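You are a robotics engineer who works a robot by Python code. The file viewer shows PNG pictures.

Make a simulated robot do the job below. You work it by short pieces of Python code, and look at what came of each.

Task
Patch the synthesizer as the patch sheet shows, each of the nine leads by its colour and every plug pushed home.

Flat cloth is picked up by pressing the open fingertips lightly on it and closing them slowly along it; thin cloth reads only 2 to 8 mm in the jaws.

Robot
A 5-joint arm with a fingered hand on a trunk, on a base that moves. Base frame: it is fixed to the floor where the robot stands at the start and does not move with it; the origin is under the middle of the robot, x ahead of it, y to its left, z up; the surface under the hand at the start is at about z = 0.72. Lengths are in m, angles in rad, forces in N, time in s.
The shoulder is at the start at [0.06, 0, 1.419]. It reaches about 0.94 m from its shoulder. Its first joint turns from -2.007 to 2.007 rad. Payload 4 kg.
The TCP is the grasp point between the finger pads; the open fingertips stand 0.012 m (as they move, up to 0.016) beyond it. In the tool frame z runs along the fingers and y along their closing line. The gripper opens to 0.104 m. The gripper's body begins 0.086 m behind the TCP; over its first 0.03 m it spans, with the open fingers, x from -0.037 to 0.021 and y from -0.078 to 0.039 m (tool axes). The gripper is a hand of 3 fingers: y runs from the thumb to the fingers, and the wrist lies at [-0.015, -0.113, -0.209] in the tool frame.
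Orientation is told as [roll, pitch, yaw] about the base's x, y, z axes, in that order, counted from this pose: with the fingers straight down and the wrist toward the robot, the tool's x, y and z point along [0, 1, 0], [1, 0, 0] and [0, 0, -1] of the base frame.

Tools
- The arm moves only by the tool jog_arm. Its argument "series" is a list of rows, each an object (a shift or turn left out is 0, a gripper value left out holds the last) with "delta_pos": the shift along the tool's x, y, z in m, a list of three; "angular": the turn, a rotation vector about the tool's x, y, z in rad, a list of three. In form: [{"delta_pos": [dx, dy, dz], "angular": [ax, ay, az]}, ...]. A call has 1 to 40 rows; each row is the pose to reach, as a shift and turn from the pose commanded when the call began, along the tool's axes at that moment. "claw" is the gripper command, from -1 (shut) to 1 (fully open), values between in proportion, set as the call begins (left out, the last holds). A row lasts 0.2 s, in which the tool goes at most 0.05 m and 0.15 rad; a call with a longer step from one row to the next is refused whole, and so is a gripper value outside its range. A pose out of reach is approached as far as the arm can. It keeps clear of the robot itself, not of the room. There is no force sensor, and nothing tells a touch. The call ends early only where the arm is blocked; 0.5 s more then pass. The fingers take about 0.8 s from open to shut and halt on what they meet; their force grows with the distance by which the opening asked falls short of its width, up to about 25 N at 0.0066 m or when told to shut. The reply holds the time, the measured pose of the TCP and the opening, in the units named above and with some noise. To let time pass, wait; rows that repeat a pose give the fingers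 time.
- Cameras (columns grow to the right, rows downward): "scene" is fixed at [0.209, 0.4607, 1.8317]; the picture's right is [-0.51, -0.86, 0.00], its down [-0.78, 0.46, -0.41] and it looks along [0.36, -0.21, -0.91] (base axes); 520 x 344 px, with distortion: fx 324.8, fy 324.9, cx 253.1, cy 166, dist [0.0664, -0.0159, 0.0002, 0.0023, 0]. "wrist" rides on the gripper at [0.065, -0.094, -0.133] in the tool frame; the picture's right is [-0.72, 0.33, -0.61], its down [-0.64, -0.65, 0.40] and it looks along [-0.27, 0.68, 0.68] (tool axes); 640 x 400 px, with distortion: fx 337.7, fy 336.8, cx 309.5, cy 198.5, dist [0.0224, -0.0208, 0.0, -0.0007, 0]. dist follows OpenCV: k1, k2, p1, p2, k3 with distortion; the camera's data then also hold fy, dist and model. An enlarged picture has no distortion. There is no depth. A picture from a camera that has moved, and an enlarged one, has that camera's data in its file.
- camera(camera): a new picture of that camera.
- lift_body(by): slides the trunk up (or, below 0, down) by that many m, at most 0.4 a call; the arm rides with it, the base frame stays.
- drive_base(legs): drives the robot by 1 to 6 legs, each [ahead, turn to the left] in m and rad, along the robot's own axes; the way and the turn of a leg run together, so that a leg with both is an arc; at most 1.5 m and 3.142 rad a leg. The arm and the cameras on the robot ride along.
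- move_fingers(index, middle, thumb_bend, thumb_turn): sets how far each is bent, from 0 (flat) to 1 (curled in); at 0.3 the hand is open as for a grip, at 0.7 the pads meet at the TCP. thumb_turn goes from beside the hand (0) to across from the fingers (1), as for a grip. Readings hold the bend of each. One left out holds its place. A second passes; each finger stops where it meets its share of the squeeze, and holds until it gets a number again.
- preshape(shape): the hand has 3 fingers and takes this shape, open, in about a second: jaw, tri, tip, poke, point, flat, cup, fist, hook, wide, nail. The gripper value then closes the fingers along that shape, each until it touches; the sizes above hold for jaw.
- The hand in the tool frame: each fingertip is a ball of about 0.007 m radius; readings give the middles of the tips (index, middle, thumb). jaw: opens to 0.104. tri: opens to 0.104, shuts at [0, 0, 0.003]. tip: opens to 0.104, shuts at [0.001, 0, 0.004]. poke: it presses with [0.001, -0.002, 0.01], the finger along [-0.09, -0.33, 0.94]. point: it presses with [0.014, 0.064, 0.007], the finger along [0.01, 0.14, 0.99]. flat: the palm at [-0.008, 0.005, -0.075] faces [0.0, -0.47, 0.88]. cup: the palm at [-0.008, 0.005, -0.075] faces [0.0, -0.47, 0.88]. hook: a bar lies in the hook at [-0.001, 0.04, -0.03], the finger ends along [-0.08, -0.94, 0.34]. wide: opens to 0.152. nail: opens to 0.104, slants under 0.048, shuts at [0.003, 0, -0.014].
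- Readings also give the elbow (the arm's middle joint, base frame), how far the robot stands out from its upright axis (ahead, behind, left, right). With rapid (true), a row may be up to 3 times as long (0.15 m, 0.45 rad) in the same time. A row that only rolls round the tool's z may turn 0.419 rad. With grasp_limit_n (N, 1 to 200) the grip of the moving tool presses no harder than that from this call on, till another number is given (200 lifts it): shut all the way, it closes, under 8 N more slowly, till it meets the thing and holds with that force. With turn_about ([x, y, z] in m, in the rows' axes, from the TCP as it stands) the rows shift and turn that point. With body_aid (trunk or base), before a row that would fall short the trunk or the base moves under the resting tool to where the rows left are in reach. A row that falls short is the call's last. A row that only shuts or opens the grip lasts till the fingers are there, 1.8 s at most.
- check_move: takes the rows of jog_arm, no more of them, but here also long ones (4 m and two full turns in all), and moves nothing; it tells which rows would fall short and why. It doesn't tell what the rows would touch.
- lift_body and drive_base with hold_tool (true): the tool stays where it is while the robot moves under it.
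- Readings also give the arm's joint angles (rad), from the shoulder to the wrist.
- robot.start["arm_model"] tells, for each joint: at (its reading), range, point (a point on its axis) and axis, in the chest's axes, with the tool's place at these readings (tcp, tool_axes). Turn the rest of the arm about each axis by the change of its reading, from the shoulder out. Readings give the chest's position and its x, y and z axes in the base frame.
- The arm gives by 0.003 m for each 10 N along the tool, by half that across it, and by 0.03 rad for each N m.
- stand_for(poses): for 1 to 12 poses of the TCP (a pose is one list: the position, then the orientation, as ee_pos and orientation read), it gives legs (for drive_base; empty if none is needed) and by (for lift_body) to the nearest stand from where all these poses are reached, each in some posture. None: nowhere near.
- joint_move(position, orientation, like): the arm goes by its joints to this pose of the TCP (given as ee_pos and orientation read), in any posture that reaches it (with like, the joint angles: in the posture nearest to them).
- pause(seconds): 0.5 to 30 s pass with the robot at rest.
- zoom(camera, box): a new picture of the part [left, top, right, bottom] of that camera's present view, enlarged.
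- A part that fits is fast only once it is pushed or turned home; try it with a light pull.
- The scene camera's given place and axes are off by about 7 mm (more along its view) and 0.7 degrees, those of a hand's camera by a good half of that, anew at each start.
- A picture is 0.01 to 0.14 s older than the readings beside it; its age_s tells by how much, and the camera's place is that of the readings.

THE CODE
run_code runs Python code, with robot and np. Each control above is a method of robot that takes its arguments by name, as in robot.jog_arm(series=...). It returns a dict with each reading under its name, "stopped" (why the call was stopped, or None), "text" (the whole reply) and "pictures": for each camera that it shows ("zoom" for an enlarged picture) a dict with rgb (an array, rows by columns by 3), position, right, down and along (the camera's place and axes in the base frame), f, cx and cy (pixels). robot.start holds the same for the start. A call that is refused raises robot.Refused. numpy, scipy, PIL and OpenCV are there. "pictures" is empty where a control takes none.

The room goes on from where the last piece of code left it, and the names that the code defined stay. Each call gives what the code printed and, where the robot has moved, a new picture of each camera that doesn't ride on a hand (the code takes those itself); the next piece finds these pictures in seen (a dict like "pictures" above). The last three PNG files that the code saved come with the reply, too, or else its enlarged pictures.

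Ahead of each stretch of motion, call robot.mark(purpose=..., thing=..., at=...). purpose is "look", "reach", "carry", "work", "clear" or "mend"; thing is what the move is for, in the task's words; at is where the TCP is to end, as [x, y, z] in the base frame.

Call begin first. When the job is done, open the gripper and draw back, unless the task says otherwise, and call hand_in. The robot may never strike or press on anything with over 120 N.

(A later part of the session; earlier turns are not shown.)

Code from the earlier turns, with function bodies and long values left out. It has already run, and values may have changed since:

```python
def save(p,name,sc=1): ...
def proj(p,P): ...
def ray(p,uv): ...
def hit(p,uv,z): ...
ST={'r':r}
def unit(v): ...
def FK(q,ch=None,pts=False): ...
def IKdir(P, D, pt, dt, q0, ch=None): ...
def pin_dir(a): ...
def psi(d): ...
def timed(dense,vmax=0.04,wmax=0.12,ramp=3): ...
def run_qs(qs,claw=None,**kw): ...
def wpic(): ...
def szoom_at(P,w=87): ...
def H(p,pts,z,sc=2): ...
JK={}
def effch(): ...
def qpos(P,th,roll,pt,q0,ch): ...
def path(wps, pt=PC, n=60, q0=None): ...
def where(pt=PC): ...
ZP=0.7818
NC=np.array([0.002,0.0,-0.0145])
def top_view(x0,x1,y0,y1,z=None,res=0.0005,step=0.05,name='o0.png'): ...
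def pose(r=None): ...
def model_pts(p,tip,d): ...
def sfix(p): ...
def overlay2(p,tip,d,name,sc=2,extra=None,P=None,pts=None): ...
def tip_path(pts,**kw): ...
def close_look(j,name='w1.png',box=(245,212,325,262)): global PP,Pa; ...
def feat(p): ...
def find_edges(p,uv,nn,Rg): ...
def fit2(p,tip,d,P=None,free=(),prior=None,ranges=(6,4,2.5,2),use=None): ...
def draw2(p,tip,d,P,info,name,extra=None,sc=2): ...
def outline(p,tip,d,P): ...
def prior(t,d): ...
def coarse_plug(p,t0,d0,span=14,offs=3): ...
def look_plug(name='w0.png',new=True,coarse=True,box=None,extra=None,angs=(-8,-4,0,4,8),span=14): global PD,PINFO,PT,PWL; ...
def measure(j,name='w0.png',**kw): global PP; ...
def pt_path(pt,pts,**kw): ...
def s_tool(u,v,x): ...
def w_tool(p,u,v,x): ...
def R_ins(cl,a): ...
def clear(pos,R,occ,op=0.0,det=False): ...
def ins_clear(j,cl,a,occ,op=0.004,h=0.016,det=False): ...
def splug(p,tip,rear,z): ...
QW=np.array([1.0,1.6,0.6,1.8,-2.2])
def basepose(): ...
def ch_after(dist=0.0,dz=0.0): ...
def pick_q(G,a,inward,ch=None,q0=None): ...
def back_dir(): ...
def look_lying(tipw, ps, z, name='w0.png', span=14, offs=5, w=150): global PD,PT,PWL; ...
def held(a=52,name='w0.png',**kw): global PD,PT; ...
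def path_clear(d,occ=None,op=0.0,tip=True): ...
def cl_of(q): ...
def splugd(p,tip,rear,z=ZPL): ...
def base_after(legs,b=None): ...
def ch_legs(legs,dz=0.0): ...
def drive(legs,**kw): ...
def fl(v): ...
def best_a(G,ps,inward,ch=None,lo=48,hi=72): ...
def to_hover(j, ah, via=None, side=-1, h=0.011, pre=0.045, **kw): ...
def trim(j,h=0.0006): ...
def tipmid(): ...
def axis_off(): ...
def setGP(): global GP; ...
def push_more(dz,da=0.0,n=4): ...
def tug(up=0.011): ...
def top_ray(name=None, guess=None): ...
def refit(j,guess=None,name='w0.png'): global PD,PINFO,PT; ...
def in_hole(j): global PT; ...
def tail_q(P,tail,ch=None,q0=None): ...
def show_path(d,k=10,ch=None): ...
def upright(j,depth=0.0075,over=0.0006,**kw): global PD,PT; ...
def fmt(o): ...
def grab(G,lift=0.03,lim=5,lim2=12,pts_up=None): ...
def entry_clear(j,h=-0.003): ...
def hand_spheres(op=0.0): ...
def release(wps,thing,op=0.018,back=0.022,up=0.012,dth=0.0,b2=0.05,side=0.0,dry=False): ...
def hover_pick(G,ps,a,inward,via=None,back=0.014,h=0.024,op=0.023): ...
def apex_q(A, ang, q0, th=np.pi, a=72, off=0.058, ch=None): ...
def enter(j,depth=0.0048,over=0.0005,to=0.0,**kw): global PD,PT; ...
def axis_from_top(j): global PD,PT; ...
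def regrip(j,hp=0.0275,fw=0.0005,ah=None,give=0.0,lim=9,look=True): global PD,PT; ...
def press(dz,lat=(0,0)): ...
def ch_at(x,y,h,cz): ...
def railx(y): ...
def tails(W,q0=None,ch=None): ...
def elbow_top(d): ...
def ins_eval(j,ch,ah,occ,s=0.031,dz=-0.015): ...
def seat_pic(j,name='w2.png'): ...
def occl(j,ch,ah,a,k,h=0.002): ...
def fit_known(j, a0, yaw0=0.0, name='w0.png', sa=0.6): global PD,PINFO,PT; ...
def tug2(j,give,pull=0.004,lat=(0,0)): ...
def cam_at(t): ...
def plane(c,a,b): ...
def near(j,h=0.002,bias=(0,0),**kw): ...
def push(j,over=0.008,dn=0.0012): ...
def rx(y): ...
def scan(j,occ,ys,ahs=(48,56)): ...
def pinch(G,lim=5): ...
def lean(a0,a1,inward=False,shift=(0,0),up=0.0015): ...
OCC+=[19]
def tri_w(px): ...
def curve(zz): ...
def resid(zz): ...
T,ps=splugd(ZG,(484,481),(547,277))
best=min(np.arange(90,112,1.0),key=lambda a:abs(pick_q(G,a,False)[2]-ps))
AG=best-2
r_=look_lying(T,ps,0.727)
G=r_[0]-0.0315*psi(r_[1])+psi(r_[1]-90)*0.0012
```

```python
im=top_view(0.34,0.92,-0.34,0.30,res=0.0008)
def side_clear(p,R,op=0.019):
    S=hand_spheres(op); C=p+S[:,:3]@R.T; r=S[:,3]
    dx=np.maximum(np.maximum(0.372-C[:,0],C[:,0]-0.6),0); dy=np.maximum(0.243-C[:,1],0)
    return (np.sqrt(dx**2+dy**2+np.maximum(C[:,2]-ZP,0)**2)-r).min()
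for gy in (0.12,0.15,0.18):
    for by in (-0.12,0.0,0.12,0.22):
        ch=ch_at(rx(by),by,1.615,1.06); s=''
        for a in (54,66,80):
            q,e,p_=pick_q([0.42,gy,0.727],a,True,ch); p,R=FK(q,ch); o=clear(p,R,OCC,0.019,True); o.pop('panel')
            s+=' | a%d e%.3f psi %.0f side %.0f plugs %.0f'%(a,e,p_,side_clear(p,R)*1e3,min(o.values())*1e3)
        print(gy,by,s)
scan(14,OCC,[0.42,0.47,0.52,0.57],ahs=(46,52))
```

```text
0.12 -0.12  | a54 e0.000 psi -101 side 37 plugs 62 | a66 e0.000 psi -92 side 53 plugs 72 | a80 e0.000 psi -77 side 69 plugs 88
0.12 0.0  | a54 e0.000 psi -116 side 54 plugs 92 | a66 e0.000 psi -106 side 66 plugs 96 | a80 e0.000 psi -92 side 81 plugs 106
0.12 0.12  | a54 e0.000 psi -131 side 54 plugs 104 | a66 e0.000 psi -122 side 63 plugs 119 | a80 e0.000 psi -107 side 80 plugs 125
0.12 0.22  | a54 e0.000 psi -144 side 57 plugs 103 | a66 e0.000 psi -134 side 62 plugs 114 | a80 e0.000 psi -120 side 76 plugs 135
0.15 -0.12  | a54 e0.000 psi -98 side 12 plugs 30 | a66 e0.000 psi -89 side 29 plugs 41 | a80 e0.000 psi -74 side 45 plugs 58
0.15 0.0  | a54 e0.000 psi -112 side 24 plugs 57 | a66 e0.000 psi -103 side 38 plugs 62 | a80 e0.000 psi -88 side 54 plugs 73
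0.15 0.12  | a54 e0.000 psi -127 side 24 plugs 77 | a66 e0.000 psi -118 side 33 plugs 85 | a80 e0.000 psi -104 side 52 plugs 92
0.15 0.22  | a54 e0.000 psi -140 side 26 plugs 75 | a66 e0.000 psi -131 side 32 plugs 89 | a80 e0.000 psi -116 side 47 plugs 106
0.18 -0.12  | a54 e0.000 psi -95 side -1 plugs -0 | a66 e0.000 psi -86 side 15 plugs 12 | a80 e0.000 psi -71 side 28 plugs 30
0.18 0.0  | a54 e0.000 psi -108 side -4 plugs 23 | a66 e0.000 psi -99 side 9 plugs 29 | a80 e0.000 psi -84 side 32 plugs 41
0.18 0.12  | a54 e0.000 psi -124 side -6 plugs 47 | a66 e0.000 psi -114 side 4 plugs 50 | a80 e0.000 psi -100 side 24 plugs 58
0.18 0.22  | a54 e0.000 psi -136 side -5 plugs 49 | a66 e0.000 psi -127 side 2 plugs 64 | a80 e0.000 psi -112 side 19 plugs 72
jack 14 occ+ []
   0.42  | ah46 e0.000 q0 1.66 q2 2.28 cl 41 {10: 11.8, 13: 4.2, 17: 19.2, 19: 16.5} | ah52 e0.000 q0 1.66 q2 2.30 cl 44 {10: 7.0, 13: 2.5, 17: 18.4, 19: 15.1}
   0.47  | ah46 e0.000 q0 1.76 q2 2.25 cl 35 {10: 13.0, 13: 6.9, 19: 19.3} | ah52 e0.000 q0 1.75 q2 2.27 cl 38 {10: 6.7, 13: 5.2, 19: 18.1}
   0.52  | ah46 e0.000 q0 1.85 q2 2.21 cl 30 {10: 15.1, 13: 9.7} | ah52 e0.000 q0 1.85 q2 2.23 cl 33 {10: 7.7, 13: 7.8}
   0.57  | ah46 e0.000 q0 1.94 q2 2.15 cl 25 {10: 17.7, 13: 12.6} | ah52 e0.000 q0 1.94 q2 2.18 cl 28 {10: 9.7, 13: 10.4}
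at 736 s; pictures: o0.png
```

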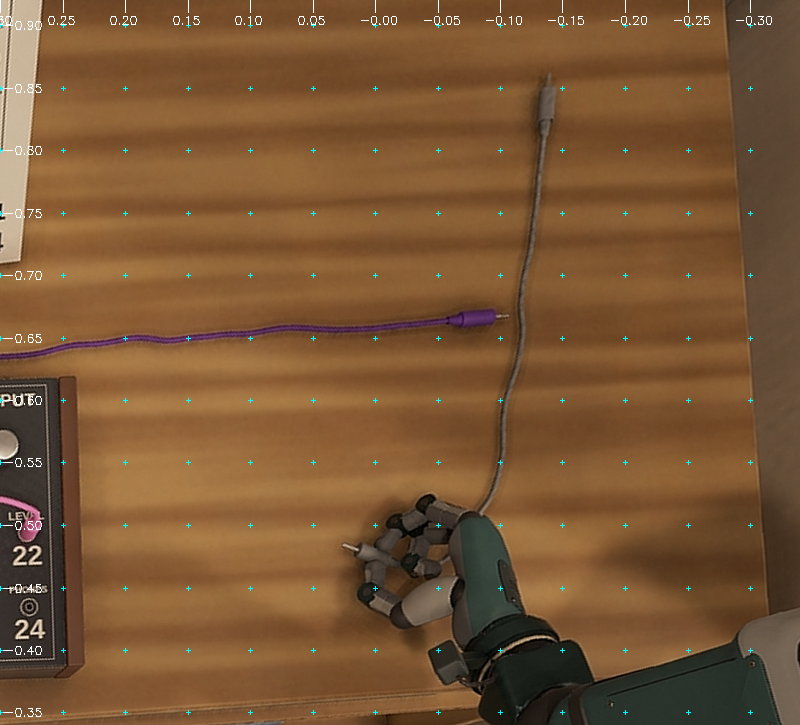

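```python
WB=tails([((0.49,-0.025,0.81),(-0.3,-0.85,-0.4)),((0.54,-0.07,0.93),(-0.15,-0.6,-0.8)),((0.62,-0.115,1.06),(-0.1,-0.35,-1)),((0.69,-0.145,1.165),(-0.1,-0.2,-1)),((0.69,-0.15,1.228),(-0.15,-0.1,-1)),((0.56,-0.06,1.228),(-0.2,-0.1,-1)),((0.44,0.06,1.215),(-0.2,-0.1,-1))])
d=path(WB,pt=NC,n=120); show_path(d,12)
print(ST['r']['elbow'] if 'elbow' in ST['r'] else [k for k in ST['r']])
```

```text
[ 0.49  -0.025  0.81 ] [ 1.39  0.99  2.29 -1.47  1.05] th 1.80 e 0.0000
[ 0.54 -0.07  0.93] [ 1.48  0.95  2.2  -1.78  1.38] th 1.37 e 0.0000
[ 0.62  -0.115  1.06 ] [ 1.56  0.71  2.05 -1.49  1.69] th 1.28 e 0.0000
[ 0.69  -0.145  1.165] [ 1.6   0.6   1.82 -1.14  1.84] th 1.28 e 0.0000
[ 0.69  -0.15   1.228] [ 1.6   0.46  1.8  -0.93  1.94] th 1.33 e 0.0000
[ 0.56  -0.06   1.228] [ 1.45  0.13  2.24 -0.97  1.98] th 1.40 e 0.0000
[0.44  0.06  1.215] [ 1.16 -0.04  2.49 -1.04  2.04] th 1.41 e 0.0000
[ 0.475 -0.003  0.731] tail [-0.31 -0.94 -0.1 ] [ 1.34  0.96  2.21 -0.95  0.94] th 2.22
[ 0.487 -0.021  0.796] tail [-0.31 -0.88 -0.36] [ 1.38  0.98  2.29 -1.41  1.03] th 1.86
[ 0.509 -0.044  0.864] tail [-0.24 -0.75 -0.61] [ 1.43  1.    2.26 -1.7   1.19] th 1.56
[ 0.542 -0.071  0.934] tail [-0.15 -0.59 -0.8 ] [ 1.48  0.94  2.2  -1.77  1.39] th 1.36
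[ 0.587 -0.098  1.009] tail [-0.1  -0.42 -0.9 ] [ 1.53  0.8   2.12 -1.63  1.59] th 1.29
[ 0.641 -0.124  1.087] tail [-0.1  -0.29 -0.95] [ 1.57  0.68  1.99 -1.39  1.73] th 1.28
[ 0.69  -0.145  1.167] tail [-0.1  -0.19 -0.98] [ 1.6   0.59  1.82 -1.13  1.84] th 1.28
[ 0.678 -0.142  1.228] tail [-0.17 -0.09 -0.98] [ 1.59  0.42  1.85 -0.92  1.95] th 1.35
[ 0.579 -0.075  1.228] tail [-0.19 -0.1  -0.98] [ 1.48  0.17  2.18 -0.96  1.97] th 1.39
[ 0.502 -0.008  1.225] tail [-0.2  -0.1  -0.98] [ 1.33  0.02  2.38 -1.    2.  ] th 1.41
[0.44  0.06  1.215] tail [-0.2  -0.1  -0.98] [ 1.16 -0.04  2.49 -1.04  2.04] th 1.41
[0.2877, -0.0836, 1.2237]
at 736 s; pictures: none, as the robot has not moved
```

```python
run_qs(timed(d,vmax=0.032,ramp=6),grasp_limit_n=12)
held(a=56,span=24); print(axis_off())
z=szoom_at([0.44,0.05,0.80],w=130); save(z,'s0.png',2)
p=wpic(); save(p,'w1.png',2)
```

```text
t 743.9 stopped None pos [0.4468, 0.0719, 1.2178] ori [2.001, 0.269, -0.393] open 0.0046 q [ 1.166 -0.038  2.492 -1.045  2.047] tips [0.0041, 0.0089, -0.0127] [0.0026, -0.0122, -0.0152] base [-0.0004, -0.2194, 1.598] cz 1.061
tip [ 0.0292 -0.0025  0.0028] a 64.3 yaw -0.5 tau -4.2 rb 5.95 [28, 20, 20, 0, 0, 5, 14, 6] alts [(68, -4.3, -0.2), (66, -3.4, 0.7), (66, -3.3, 0.8), (42, -9.6, -0.4), (38, -13.5, 1.7)]
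pinch to tip 32.0 mm, axis off the pinch [-1.6 -0.2  3.4]
(np.float64(0.030520004604728066), array([-0.00168956, -0.00059533,  0.00349714]))
at 749 s; pictures: scene, w0.png, s0.png, w1.png
```

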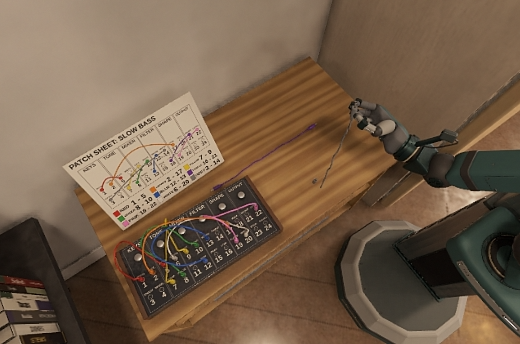

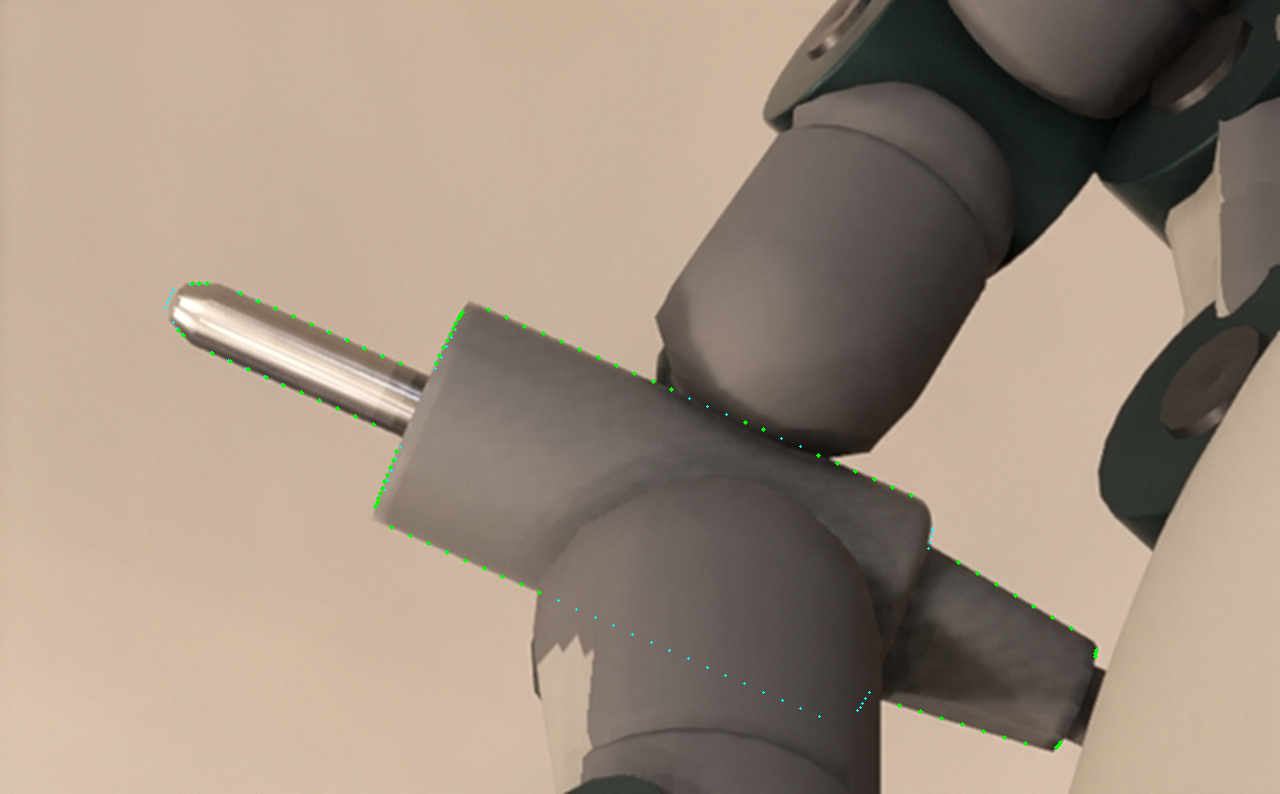

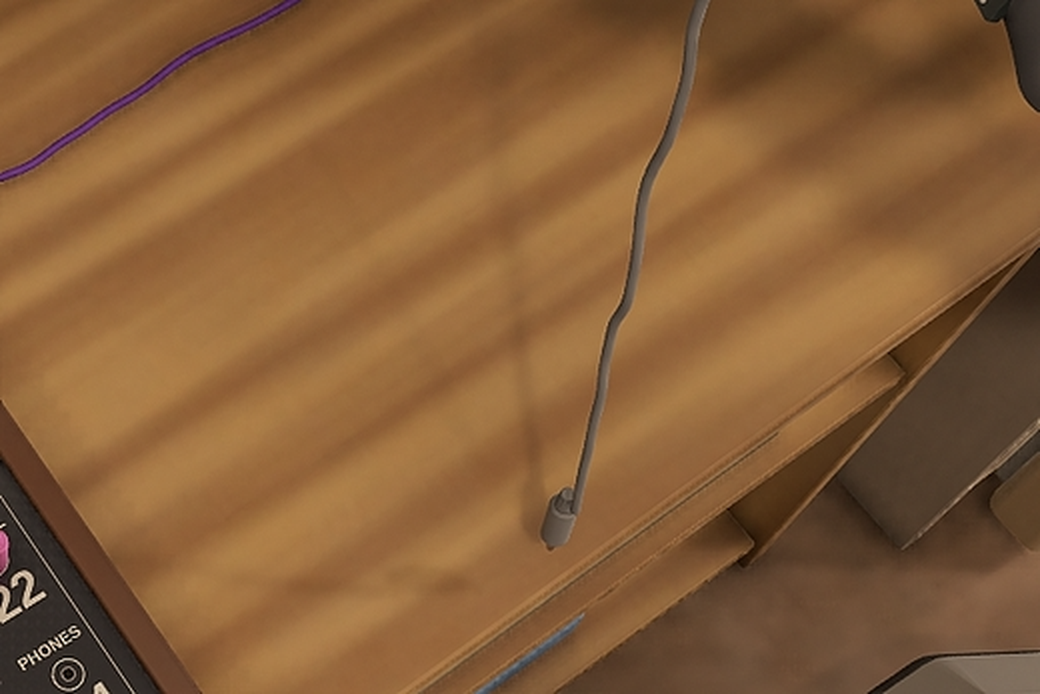

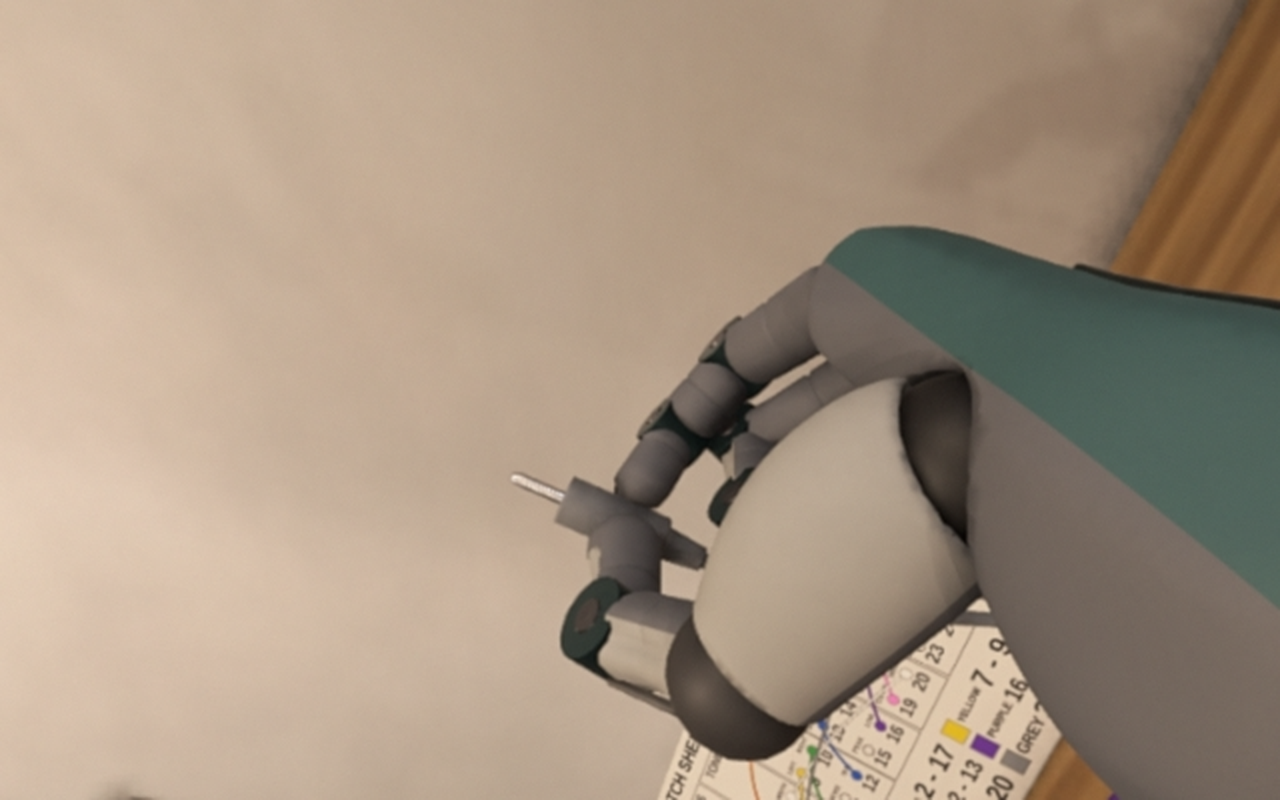

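```python
z=szoom_at([0.42,0.03,0.77],w=50); save(z,'s0.png',2)
z2=szoom_at([0.44,0.05,0.80],w=130)
for zz in (0.75,0.762,0.775): print(zz,np.round(H(z2,[(549,549)],zz),3), np.round(H(z2,[(566,493)],zz+0.05),3))
print(where(NC))
for by in (0.0,0.1,0.2,0.3,0.4,0.5):
    ch=ch_at(rx(by),by,1.615,1.06)
    out=[]
    for P,th in (((0.44,0.24,0.98),np.pi),((0.44,0.30,0.95),np.pi),((0.42,0.36,0.93),np.pi)):
        q,e=qpos(np.array(P),th,-1.0,NC,np.array([1.5,0.4,1.8,0.9,-1.0]),ch); out.append((np.round(q,2).tolist(),round(e,4)))
    print(by,out)
```

```text
0.75 [[0.37  0.077 0.75 ]] [[0.379 0.075 0.8  ]]
0.762 [[0.369 0.081 0.762]] [[0.377 0.079 0.812]]
0.775 [[0.367 0.086 0.775]] [[0.374 0.084 0.825]]
[0.44039522 0.05938588 1.21372256]
0.0 [([1.21, 0.48, 1.59, 1.07, -1.0], np.float64(0.0)), ([1.1, 0.59, 1.51, 1.04, -1.0], np.float64(0.0)), ([0.98, 0.65, 1.46, 1.02, -1.0], np.float64(0.0))]
0.1 [([1.41, 0.42, 1.7, 1.03, -1.0], np.float64(0.0)), ([1.29, 0.49, 1.67, 0.98, -1.0], np.float64(0.0)), ([1.16, 0.53, 1.67, 0.94, -1.0], np.float64(0.0))]
0.2 [([1.63, 0.41, 1.71, 1.03, -1.0], np.float64(0.0)), ([1.5, 0.45, 1.73, 0.96, -1.0], np.float64(0.0)), ([1.36, 0.46, 1.79, 0.89, -1.0], np.float64(0.0))]
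0.3 [([1.83, 0.46, 1.63, 1.05, -1.0], np.float64(0.0)), ([1.71, 0.47, 1.71, 0.96, -1.0], np.float64(0.0)), ([1.58, 0.44, 1.82, 0.88, -1.0], np.float64(0.0))]
0.4 [([1.95, 0.55, 1.48, 1.11, -1.0], np.float64(0.0334)), ([1.91, 0.53, 1.6, 1.01, -1.0], np.float64(0.0)), ([1.8, 0.47, 1.76, 0.9, -1.0], np.float64(0.0))]
0.5 [([1.95, 0.67, 1.29, 1.19, -1.0], np.float64(0.1212)), ([1.95, 0.64, 1.43, 1.08, -1.0], np.float64(0.0678)), ([1.95, 0.56, 1.62, 0.96, -1.0], np.float64(0.0207))]
at 754 s; pictures: s0.png
```

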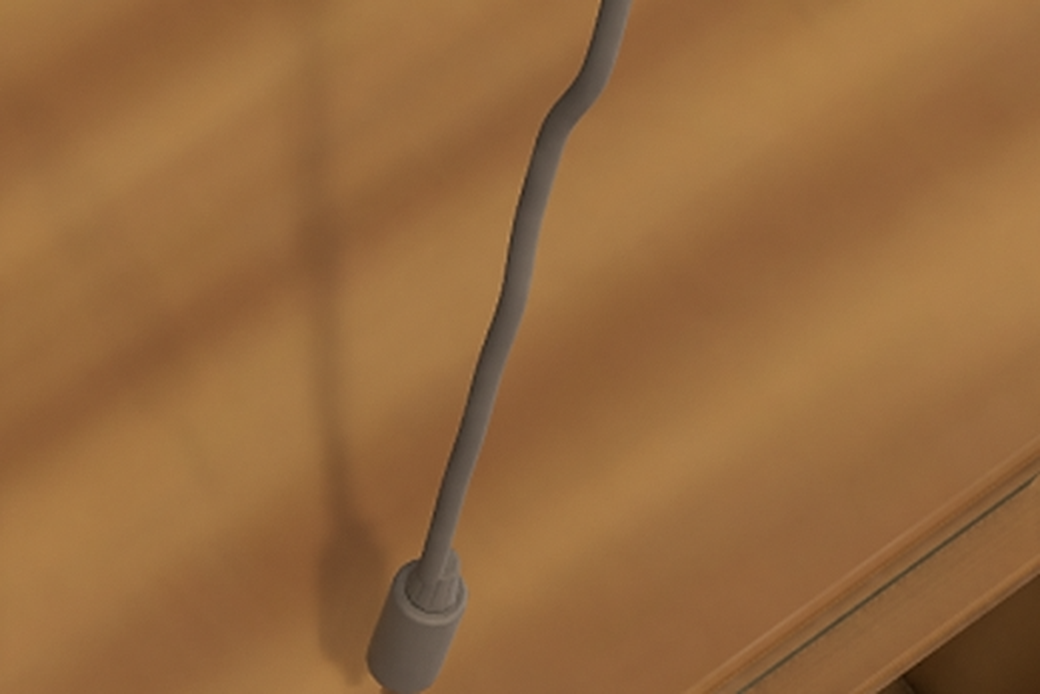

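```python
from PIL import Image
ims=[]
for i in range(8):
    z=szoom_at([0.40,0.06,0.77],w=70); ims.append(z)
M=np.vstack([np.hstack([np.array(Image.fromarray(z['rgb']).resize((320,212))) for z in ims[k:k+4]]) for k in (0,4)])
Image.fromarray(M).save('s0.png')
zz=ims[0]
for P in ([0.37,0.08,0.77],[0.41,0.08,0.77],[0.41,0.04,0.77]): print(P,proj(sfix(zz),P)[0]*320/520)
```

```text
[0.37, 0.08, 0.77] [164.84954217 151.52281561]
[0.41, 0.08, 0.77] [132.60837573 106.83774407]
[0.41, 0.04, 0.77] [176.47305806  80.52673893]
at 760 s; pictures: s0.png
```

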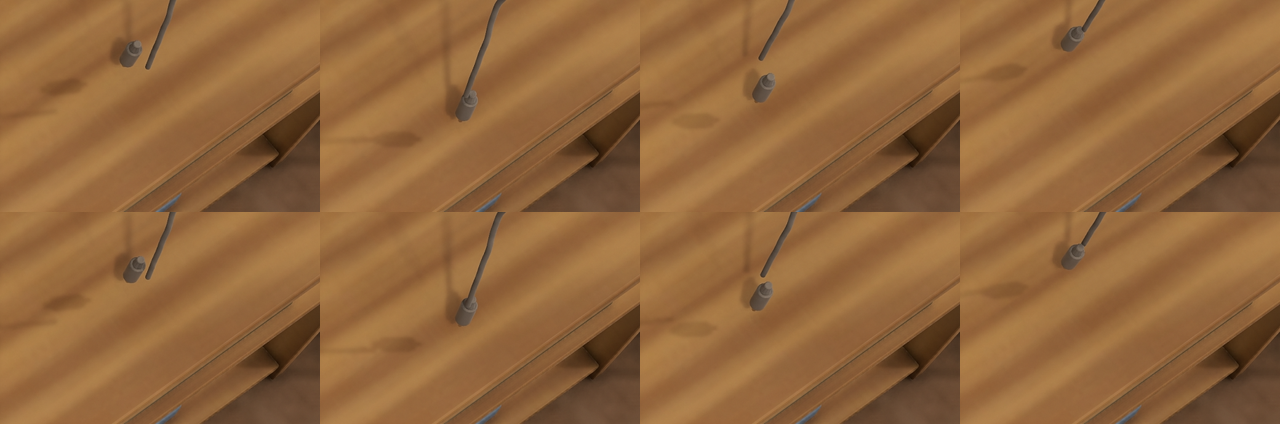

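```python
WB=tails([((0.457,0.055,1.185),(-0.2,-0.1,-1)),((0.465,0.08,1.157),(-0.2,-0.2,-1)),((0.47,0.125,1.115),(-0.1,-0.4,-1)),((0.468,0.17,1.06),(0.1,-0.65,-0.8))])
WB+=[(np.array([0.462,0.205,1.015]),2.15,0.85),(np.array([0.45,0.225,0.985]),2.7,0.35),(np.array([0.44,0.235,0.96]),np.pi,0.0)]
d=path(WB,pt=NC,n=120); show_path(d,12); path_clear(d)
for by in (-0.1,0.1,0.25,0.335):
    ch=ch_at(rx(by),by,1.62,1.06); q,e=qpos(np.array([0.44,0.235,0.96]),np.pi,-1.0,NC,np.array([1.5,0.4,1.8,0.9,-1.0]),ch); print(by,np.round(q,2),round(e,4))
```

```text
[0.457 0.055 1.185] [ 1.2   0.04  2.48 -1.07  1.84] th 1.44 e 0.0000
[0.465 0.08  1.157] [ 1.16  0.13  2.44 -1.08  1.76] th 1.48 e 0.0000
[0.47  0.125 1.115] [ 1.1   0.29  2.37 -1.18  1.55] th 1.48 e 0.0000
[0.468 0.17  1.06 ] [ 1.04  0.48  2.29 -1.32  1.19] th 1.45 e 0.0000
[0.44  0.059 1.214] tail [-0.24  0.08 -0.97] [ 1.17 -0.04  2.49 -1.04  2.05] th 1.41
[0.461 0.062 1.173] tail [-0.2  -0.14 -0.97] [ 1.19  0.07  2.46 -1.07  1.8 ] th 1.46
[0.469 0.109 1.13 ] tail [-0.13 -0.3  -0.94] [ 1.12  0.24  2.39 -1.15  1.64] th 1.48
[0.469 0.147 1.089] tail [-0.01 -0.49 -0.87] [ 1.07  0.38  2.33 -1.25  1.39] th 1.47
[0.468 0.174 1.055] tail [ 0.11 -0.65 -0.75] [ 1.03  0.49  2.28 -1.31  1.16] th 1.46
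[0.465 0.191 1.034] tail [ 0.03 -0.83 -0.56] [ 1.01  0.38  2.26 -0.91  1.01] th 1.73
[0.462 0.203 1.017] tail [-0.01 -0.96 -0.27] [ 0.99  0.3   2.11 -0.3   0.87] th 2.11
[0.458 0.214 1.002] tail [ 0.13 -0.99  0.01] [0.96 0.34 1.92 0.12 0.66] th 2.38
[0.452 0.223 0.989] tail [ 0.36 -0.9   0.24] [0.94 0.45 1.69 0.49 0.42] th 2.63
[0.446 0.23  0.974] tail [ 0.59 -0.73  0.35] [0.92 0.61 1.41 0.87 0.19] th 2.89
[0.44  0.235 0.96 ] tail [ 0.79 -0.51  0.34] [ 0.9   0.82  1.09  1.24 -0.  ] th 3.14
least clearance (np.float64(0.1301), 22, 119) lowest tip 0.1660
-0.1 [ 1.04  0.62  1.44  1.09 -1.  ] 0.0
0.1 [ 1.43  0.44  1.72  0.98 -1.  ] 0.0
0.25 [ 1.75  0.45  1.7   0.99 -1.  ] 0.0
0.335 [ 1.92  0.52  1.6   1.03 -1.  ] 0.0
at 760 s; pictures: none, as the robot has not moved
```

```python
run_qs(timed(d,vmax=0.028,ramp=4),grasp_limit_n=12)
held(a=62,span=24); print(axis_off())
z=szoom_at([0.45,0.10,0.76],w=100); save(z,'s0.png',2)
```

```text
t 770.2 stopped None pos [0.4361, 0.2266, 0.9463] ori [-0.001, 0.65, 0.7] open 0.0 q [0.895 0.824 1.08  1.241 0.   ] tips [0.004, 0.0026, -0.0137] [0.0004, -0.0061, -0.0148] base [-0.0004, -0.2194, 1.598] cz 1.061
tip [ 0.0192 -0.0041  0.0086] a 28.3 yaw 4.5 tau -39.9 rb 5.45 [10, 0, 5, 0, 1, 0, 1, 3] alts [(14, -42.8, -1.8), (13, -29.8, -2.5), (11, -9.4, -8.9), (11, -28.3, -3.6), (10, 9.8, -16.6)]
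pinch to tip 28.2 mm, axis off the pinch [ 3.9 -4.3 -1.7]
(np.float64(0.02789507341106134), array([ 0.00382647, -0.00457019, -0.00164936]))
at 770 s; pictures: scene, w0.png, s0.png
```

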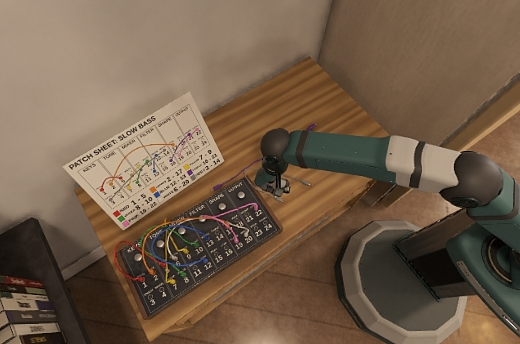

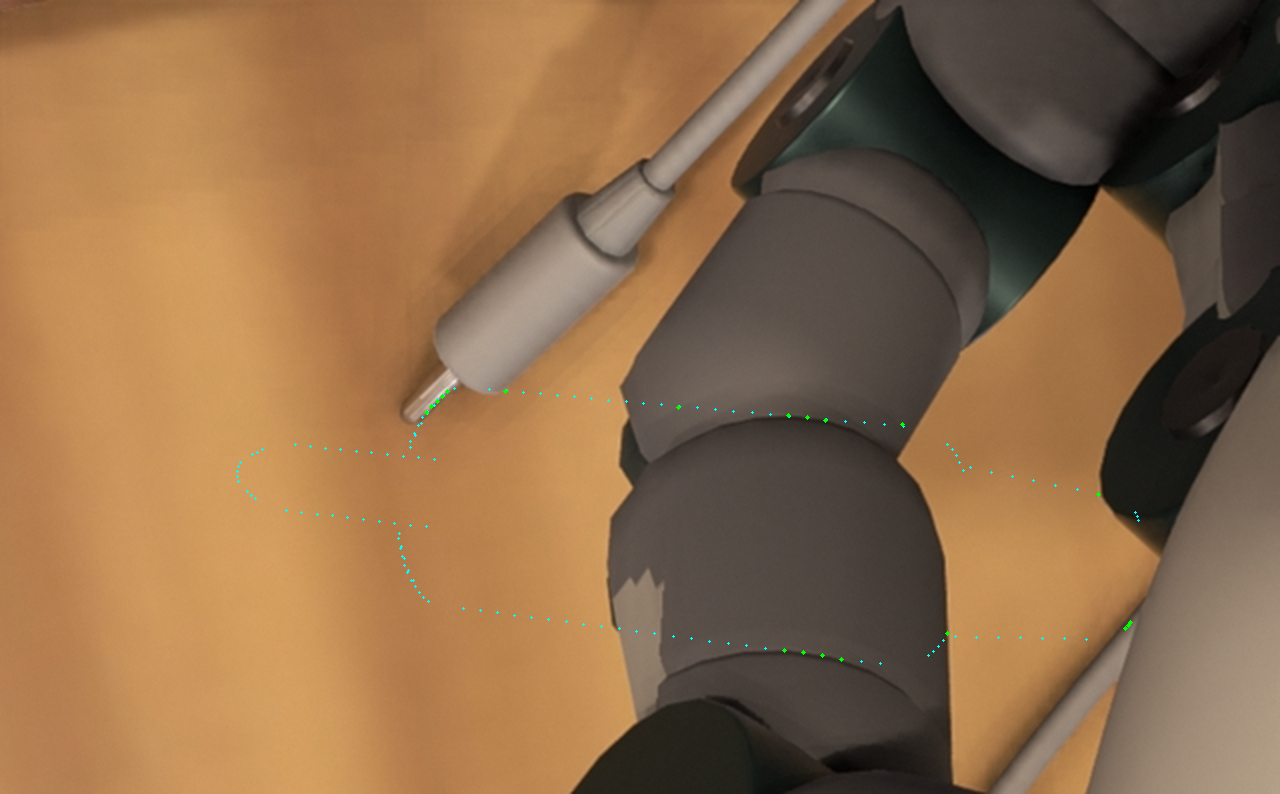

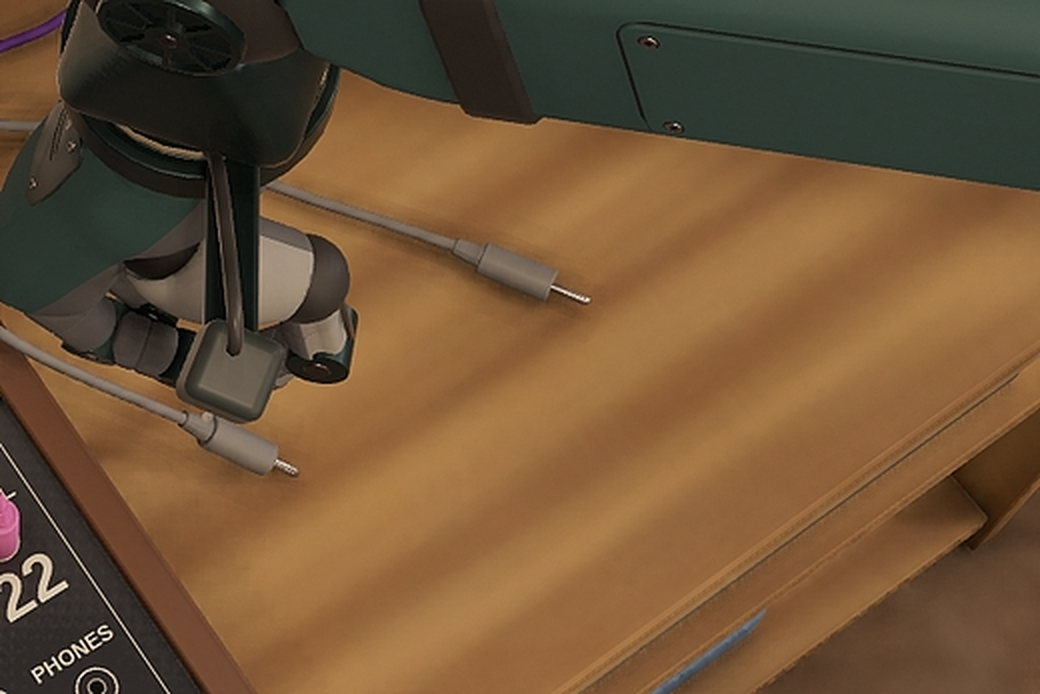

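```python
p=wpic(); save(p,'w1.png',2); WP1=p
im=top_view(0.34,0.80,-0.2,0.44,res=0.0006)
ZG=szoom_at([0.47,0.14,0.73],w=87); save(ZG,'s0.png',2)
```

```text
at 770 s; pictures: w1.png, o0.png, s0.png
```

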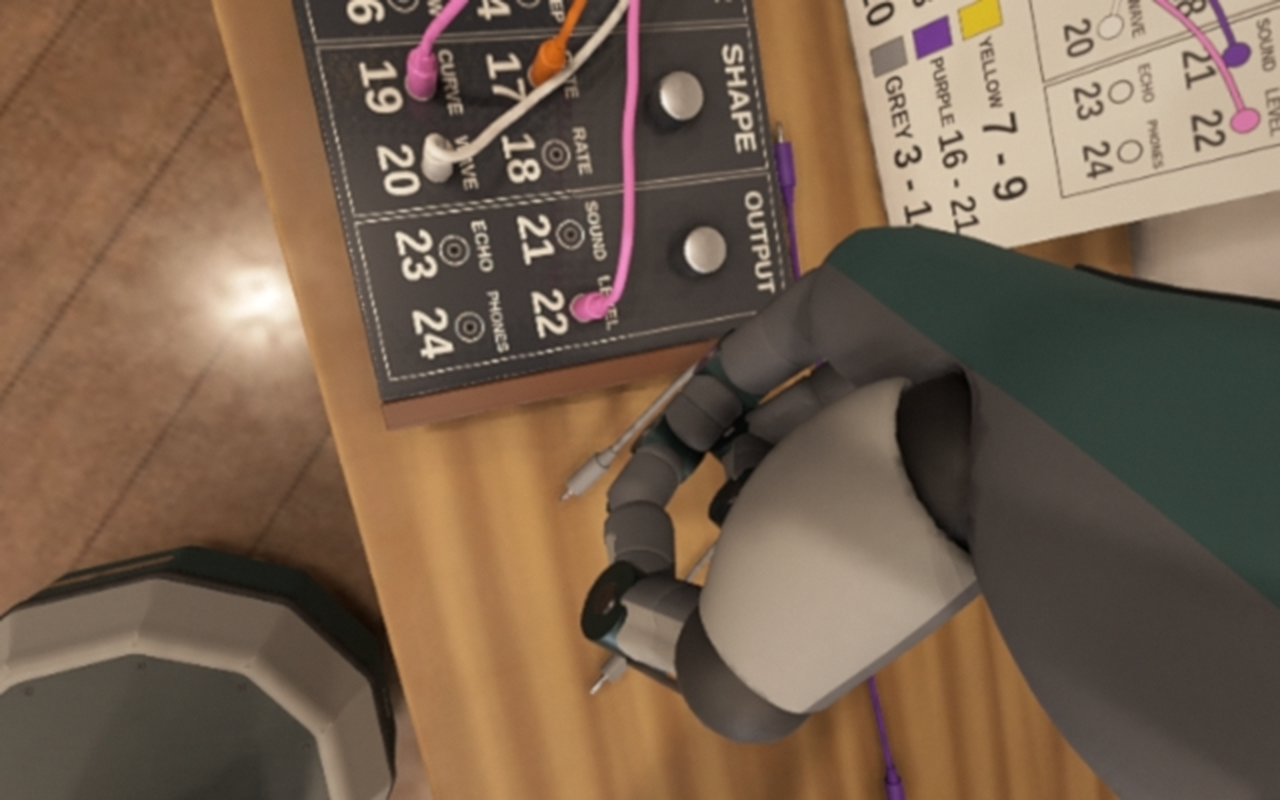

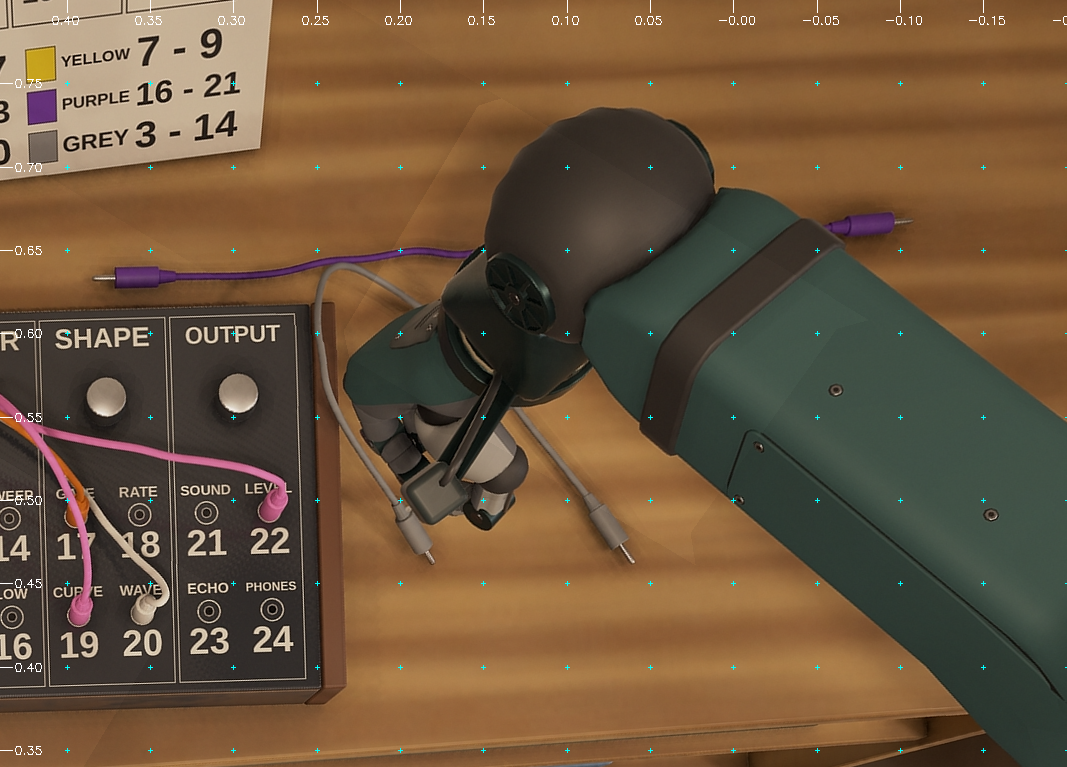

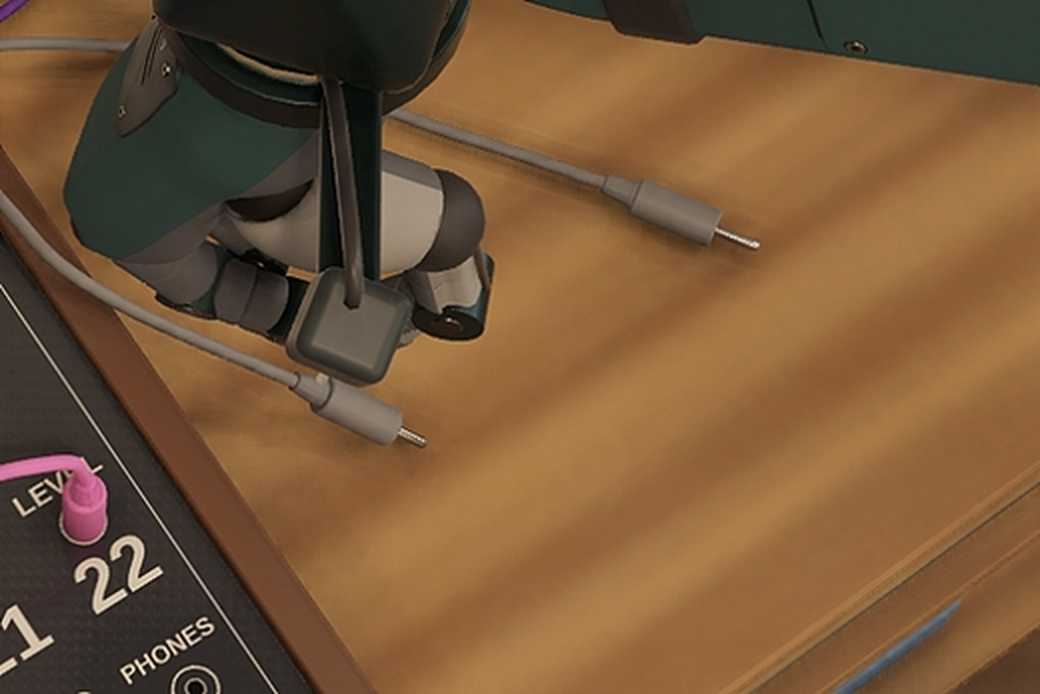

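```python
def tri2(p1,u1,p2,u2):
    d1=ray(p1,[(np.array(u1,float)+.5)/2-.5])[0]; d2=ray(p2,[(np.array(u2,float)+.5)/2-.5])[0]; o1=np.array(p1['position']); o2=np.array(p2['position'])
    t=np.linalg.lstsq(np.c_[d1,-d2],o2-o1,rcond=None)[0]; a,b=o1+d1*t[0],o2+d2*t[1]; return (a+b)/2,np.linalg.norm(a-b)
zs=sfix(ZG)
tA,e1=tri2(zs,(425,444),PWL,(406,420)); rA,e2=tri2(zs,(320,392),PWL,(607,226)); sA,e3=tri2(zs,(296,381),PWL,(658,176))
print(tA,e1,rA,e2,sA,e3,np.linalg.norm(tA-rA),np.linalg.norm(tA-sA))
print('tip on desk',H(ZG,[(425,444)],0.7232),hit(PWL,[(np.array([406,420])+.5)/2-.5],0.7232))
TB,psB=splugd(ZG,(759,246),(637,196))
# slope from foreshortening
tA=H(ZG,[(425,444)],0.7232)[0]
for zz in (0.735,0.74,0.745,0.75): r=H(ZG,[(320,392)],zz)[0]; r2=hit(PWL,[(np.array([607,226])+.5)/2-.5],zz)[0]; print(zz,np.round(r,4),'len %.4f'%np.linalg.norm(r-tA),np.round(r2,4),'len %.4f'%np.linalg.norm(r2-hit(PWL,[(np.array([406,420])+.5)/2-.5],0.7232)[0]))
```

```text
[0.46710635 0.17437154 0.70618857] 0.0029351677653465026 [0.51223891 0.18021498 0.64790869] 0.0011775964514721743 [0.49863926 0.20320792 0.72908606] 0.002596390338162414 0.07394348510265121 0.04847841477889117
tip on desk [[0.46282976 0.17928818 0.7232    ]] [[0.46448388 0.17739317 0.7232    ]]
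tip [0.4623 0.0599 0.727 ] psi -145.4 len 0.0392
0.735 [0.4894 0.2    0.735 ] len 0.0357 [0.491  0.1991 0.735 ] len 0.0362
0.74 [0.4881 0.2011 0.74  ] len 0.0374 [0.4897 0.2002 0.74  ] len 0.0379
0.745 [0.4868 0.2023 0.745 ] len 0.0398 [0.4884 0.2013 0.745 ] len 0.0402
0.75 [0.4855 0.2035 0.75  ] len 0.0427 [0.4872 0.2023 0.75  ] len 0.0431
at 770 s; pictures: none, as the robot has not moved
```

```python
tA=np.array([0.4636,0.1784,0.7232]); dA=unit(tA-np.array([0.4878,0.2015,0.744])); GA=tA-0.031*dA; print(dA,GA,np.degrees(np.arcsin(dA[2])))
def desk_clear(p,R,op):
    S=hand_spheres(op); C=p+S[:,:3]@R.T; return (C[:,2]-S[:,3]).min()-0.7212
for by,hd in ((0.2,1.615),(0.28,1.615),(0.35,1.615),(0.42,1.45),(0.50,1.3),(0.6,1.15)):
    ch=ch_at(rx(by),by,hd,1.06)
    for a in (48,54,60):
        q,e=IKdir(GA,dA,NC,pin_dir(a),QW,ch); p,R=FK(q,ch); o=clear(p,R,OCC,0.019,True); o.pop('panel')
        print(by,hd,a,np.round(q,2),'th %.2f e %.4f'%(q[1:4].sum(),e),'y',np.round(R[:,1],2),'z',np.round(R[:,2],2),'side %.0f desk %.1f plugs %.0f'%(side_clear(p,R)*1e3,desk_clear(p,R,0.019)*1e3,min(o.values())*1e3))
print({k:ST['r'][k] for k in ST['r'] if 'out' in k})
```

```text
[-0.6143062  -0.58638319 -0.52799872] [0.48264349 0.19657788 0.73956796] -31.870335695296465
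0.2 1.615 48 [ 1.67  0.91  1.65  0.6  -1.9 ] th 3.15 e 0.0000 y [-0.22  0.77 -0.6 ] z [ 0.15 -0.58 -0.8 ] side -11 desk -4.0 plugs 8
0.2 1.615 54 [ 1.67  0.86  1.75  0.43 -1.94] th 3.04 e 0.0000 y [-0.18  0.76 -0.63] z [ 0.26 -0.58 -0.77] side -14 desk -5.1 plugs 10
0.2 1.615 60 [ 1.67  0.83  1.85  0.26 -1.98] th 2.94 e 0.0000 y [-0.15  0.74 -0.65] z [ 0.36 -0.57 -0.73] side -16 desk -6.3 plugs 12
0.28 1.615 48 [ 1.82  0.93  1.59  0.63 -2.05] th 3.15 e 0.0000 y [-0.22  0.77 -0.6 ] z [ 0.15 -0.58 -0.8 ] side -11 desk -3.9 plugs 8
0.28 1.615 54 [ 1.82  0.88  1.71  0.43 -2.07] th 3.03 e 0.0000 y [-0.16  0.75 -0.64] z [ 0.26 -0.6  -0.76] side -15 desk -5.7 plugs 9
0.28 1.615 60 [ 1.82  0.85  1.82  0.23 -2.11] th 2.90 e 0.0000 y [-0.1   0.72 -0.68] z [ 0.37 -0.61 -0.7 ] side -16 desk -7.3 plugs 11
0.35 1.615 48 [ 1.95  0.98  1.49  0.69 -2.18] th 3.16 e 0.0000 y [-0.22  0.77 -0.6 ] z [ 0.15 -0.58 -0.8 ] side -11 desk -3.8 plugs 8
0.35 1.615 54 [ 1.95  0.92  1.64  0.45 -2.18] th 3.00 e 0.0000 y [-0.14  0.74 -0.66] z [ 0.27 -0.61 -0.74] side -16 desk -6.3 plugs 8
0.35 1.615 60 [ 1.95  0.88  1.77  0.22 -2.2 ] th 2.86 e 0.0000 y [-0.06  0.7  -0.71] z [ 0.37 -0.64 -0.67] side -16 desk -8.3 plugs 9
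0.42 1.45 48 [ 1.9   1.03  1.38  0.75 -2.3 ] th 3.16 e 0.0000 y [-0.23  0.77 -0.59] z [ 0.15 -0.57 -0.81] side -11 desk -3.7 plugs 8
0.42 1.45 54 [ 1.9   0.95  1.58  0.44 -2.28] th 2.97 e 0.0000 y [-0.1   0.72 -0.68] z [ 0.27 -0.64 -0.72] side -16 desk -7.1 plugs 7
0.42 1.45 60 [ 1.9   0.9   1.72  0.17 -2.29] th 2.80 e 0.0000 y [-0.    0.67 -0.74] z [ 0.38 -0.69 -0.62] side -17 desk -9.5 plugs 7
0.5 1.3 48 [ 1.87  1.12  1.18  0.87 -2.43] th 3.17 e 0.0000 y [-0.24  0.78 -0.59] z [ 0.15 -0.57 -0.81] side -10 desk -3.4 plugs 9
0.5 1.3 54 [ 1.87  1.    1.47  0.44 -2.36] th 2.91 e 0.0000 y [-0.05  0.7  -0.72] z [ 0.28 -0.68 -0.68] side -16 desk -8.3 plugs 5
0.5 1.3 60 [ 1.87  0.96  1.64  0.12 -2.36] th 2.72 e 0.0000 y [ 0.08  0.62 -0.78] z [ 0.37 -0.75 -0.55] side -18 desk -11.0 plugs 4
0.6 1.15 48 [ 1.85  1.38  0.64  1.19 -2.58] th 3.22 e 0.0000 y [-0.28  0.79 -0.55] z [ 0.14 -0.53 -0.83] side -10 desk -2.2 plugs 11
0.6 1.15 54 [ 1.85  1.1   1.28  0.43 -2.43] th 2.81 e 0.0000 y [ 0.05  0.64 -0.77] z [ 0.28 -0.75 -0.61] side -17 desk -10.2 plugs 1
0.6 1.15 60 [ 1.85  1.05  1.48  0.05 -2.4 ] th 2.58 e 0.0000 y [ 0.2   0.53 -0.82] z [ 0.35 -0.82 -0.44] side -18 desk -15.0 plugs 0
{"joints allow a turn about the tool's z of": [0.0, 0.0], 'stands out': [0.511, 0.286, 0.326, 0.54]}
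at 770 s; pictures: none, as the robot has not moved
```

```python
for by,hd in ((0.35,1.615),(0.42,1.50),(0.46,1.42),(0.50,1.36)):
    ch=ch_at(rx(by),by,hd,1.06)
    for a in (74,80,86):
        q,e,p_=pick_q(GA,a,True,ch); p,R=FK(q,ch); o=clear(p,R,OCC,0.019,True); o.pop('panel'); dt=R.T@dA
        S=hand_spheres(0.019); C=p+S[:,:3]@R.T
        cab=np.array([tA-dA*s for s in np.linspace(0.055,0.11,12)]); cc=(np.linalg.norm(C[:,None]-cab[None],axis=2)-S[:,3:4]).min()-0.002
        print(by,hd,a,np.round(q,2),'th %.2f e %.4f'%(q[1:4].sum(),e),'psi %.0f a %.0f yaw %.0f'%(p_,np.degrees(np.arctan2(dt[0],dt[2])),np.degrees(np.arcsin(dt[1]))),'side %.0f desk %.1f plugs %.0f cable %.0f'%(side_clear(p,R)*1e3,desk_clear(p,R,0.019)*1e3,min(o.values())*1e3,cc*1e3),'cam',np.round(p+R@[0.065,-0.094,-0.133],3))
zs=sfix(szoom_at([0.49,0.24,0.78],w=60)); save(zs,'s0.png',2)
for P in ([0.45,0.243,ZP],[0.52,0.243,ZP],[0.52,0.25,ZP]): print(P,proj(zs,P)[0]*2)
```

```text
0.35 1.615 74 [ 1.95  1.58  0.36  1.89 -2.7 ] th 3.84 e 0.0000 psi -130 a 42 yaw 6 side -3 desk 10.2 plugs 31 cable -1 cam [0.537 0.115 0.871]
0.35 1.615 80 [ 1.95  1.47  0.58  1.76 -2.86] th 3.81 e 0.0112 psi -123 a 47 yaw 12 side 1 desk 10.1 plugs 36 cable 1 cam [0.54  0.113 0.867]
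0.35 1.615 86 [ 1.95  1.42  0.67  1.71 -3.  ] th 3.79 e 0.0266 psi -116 a 52 yaw 17 side 4 desk 9.9 plugs 41 cable 4 cam [0.546 0.113 0.863]
0.42 1.5 74 [ 1.95  1.64  0.21  1.92 -2.72] th 3.78 e 0.0594 psi -135 a 44 yaw 2 side -8 desk 11.4 plugs 26 cable 8 cam [0.511 0.118 0.877]
0.42 1.5 80 [ 1.95  1.64  0.21  1.92 -2.86] th 3.77 e 0.0346 psi -129 a 49 yaw 7 side -5 desk 10.7 plugs 31 cable 6 cam [0.521 0.113 0.871]
0.42 1.5 86 [ 1.95  1.64  0.21  1.92 -3.  ] th 3.77 e 0.0380 psi -123 a 53 yaw 12 side -1 desk 10.3 plugs 36 cable 5 cam [0.53  0.11  0.866]
0.46 1.42 74 [ 1.94  1.63  0.21  1.88 -2.73] th 3.73 e 0.1000 psi -138 a 45 yaw 1 side -9 desk 12.0 plugs 23 cable 15 cam [0.495 0.123 0.881]
0.46 1.42 80 [ 1.94  1.63  0.21  1.88 -2.88] th 3.73 e 0.0762 psi -132 a 50 yaw 6 side -7 desk 11.3 plugs 31 cable 14 cam [0.503 0.115 0.875]
0.46 1.42 86 [ 1.95  1.63  0.21  1.88 -3.  ] th 3.73 e 0.0508 psi -127 a 54 yaw 10 side -2 desk 10.9 plugs 39 cable 13 cam [0.509 0.109 0.871]
0.5 1.36 74 [ 1.93  1.62  0.21  1.84 -2.75] th 3.68 e 0.1463 psi -140 a 46 yaw 0 side -9 desk 12.5 plugs 21 cable 17 cam [0.478 0.13  0.884]
0.5 1.36 80 [ 1.94  1.62  0.21  1.84 -2.9 ] th 3.68 e 0.1220 psi -134 a 51 yaw 5 side -9 desk 11.8 plugs 29 cable 14 cam [0.485 0.122 0.879]
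0.5 1.36 86 [ 1.94  1.62  0.21  1.84 -3.  ] th 3.67 e 0.0883 psi -130 a 55 yaw 9 side -9 desk 11.4 plugs 36 cable 12 cam [0.491 0.117 0.876]
[0.45, 0.243, 0.7818] [626.2033534  520.31856937]
[0.52, 0.243, 0.7818] [434.27553371 223.92332835]
[0.52, 0.25, 0.7818] [403.69843493 241.35952423]
at 770 s; pictures: s0.png
```

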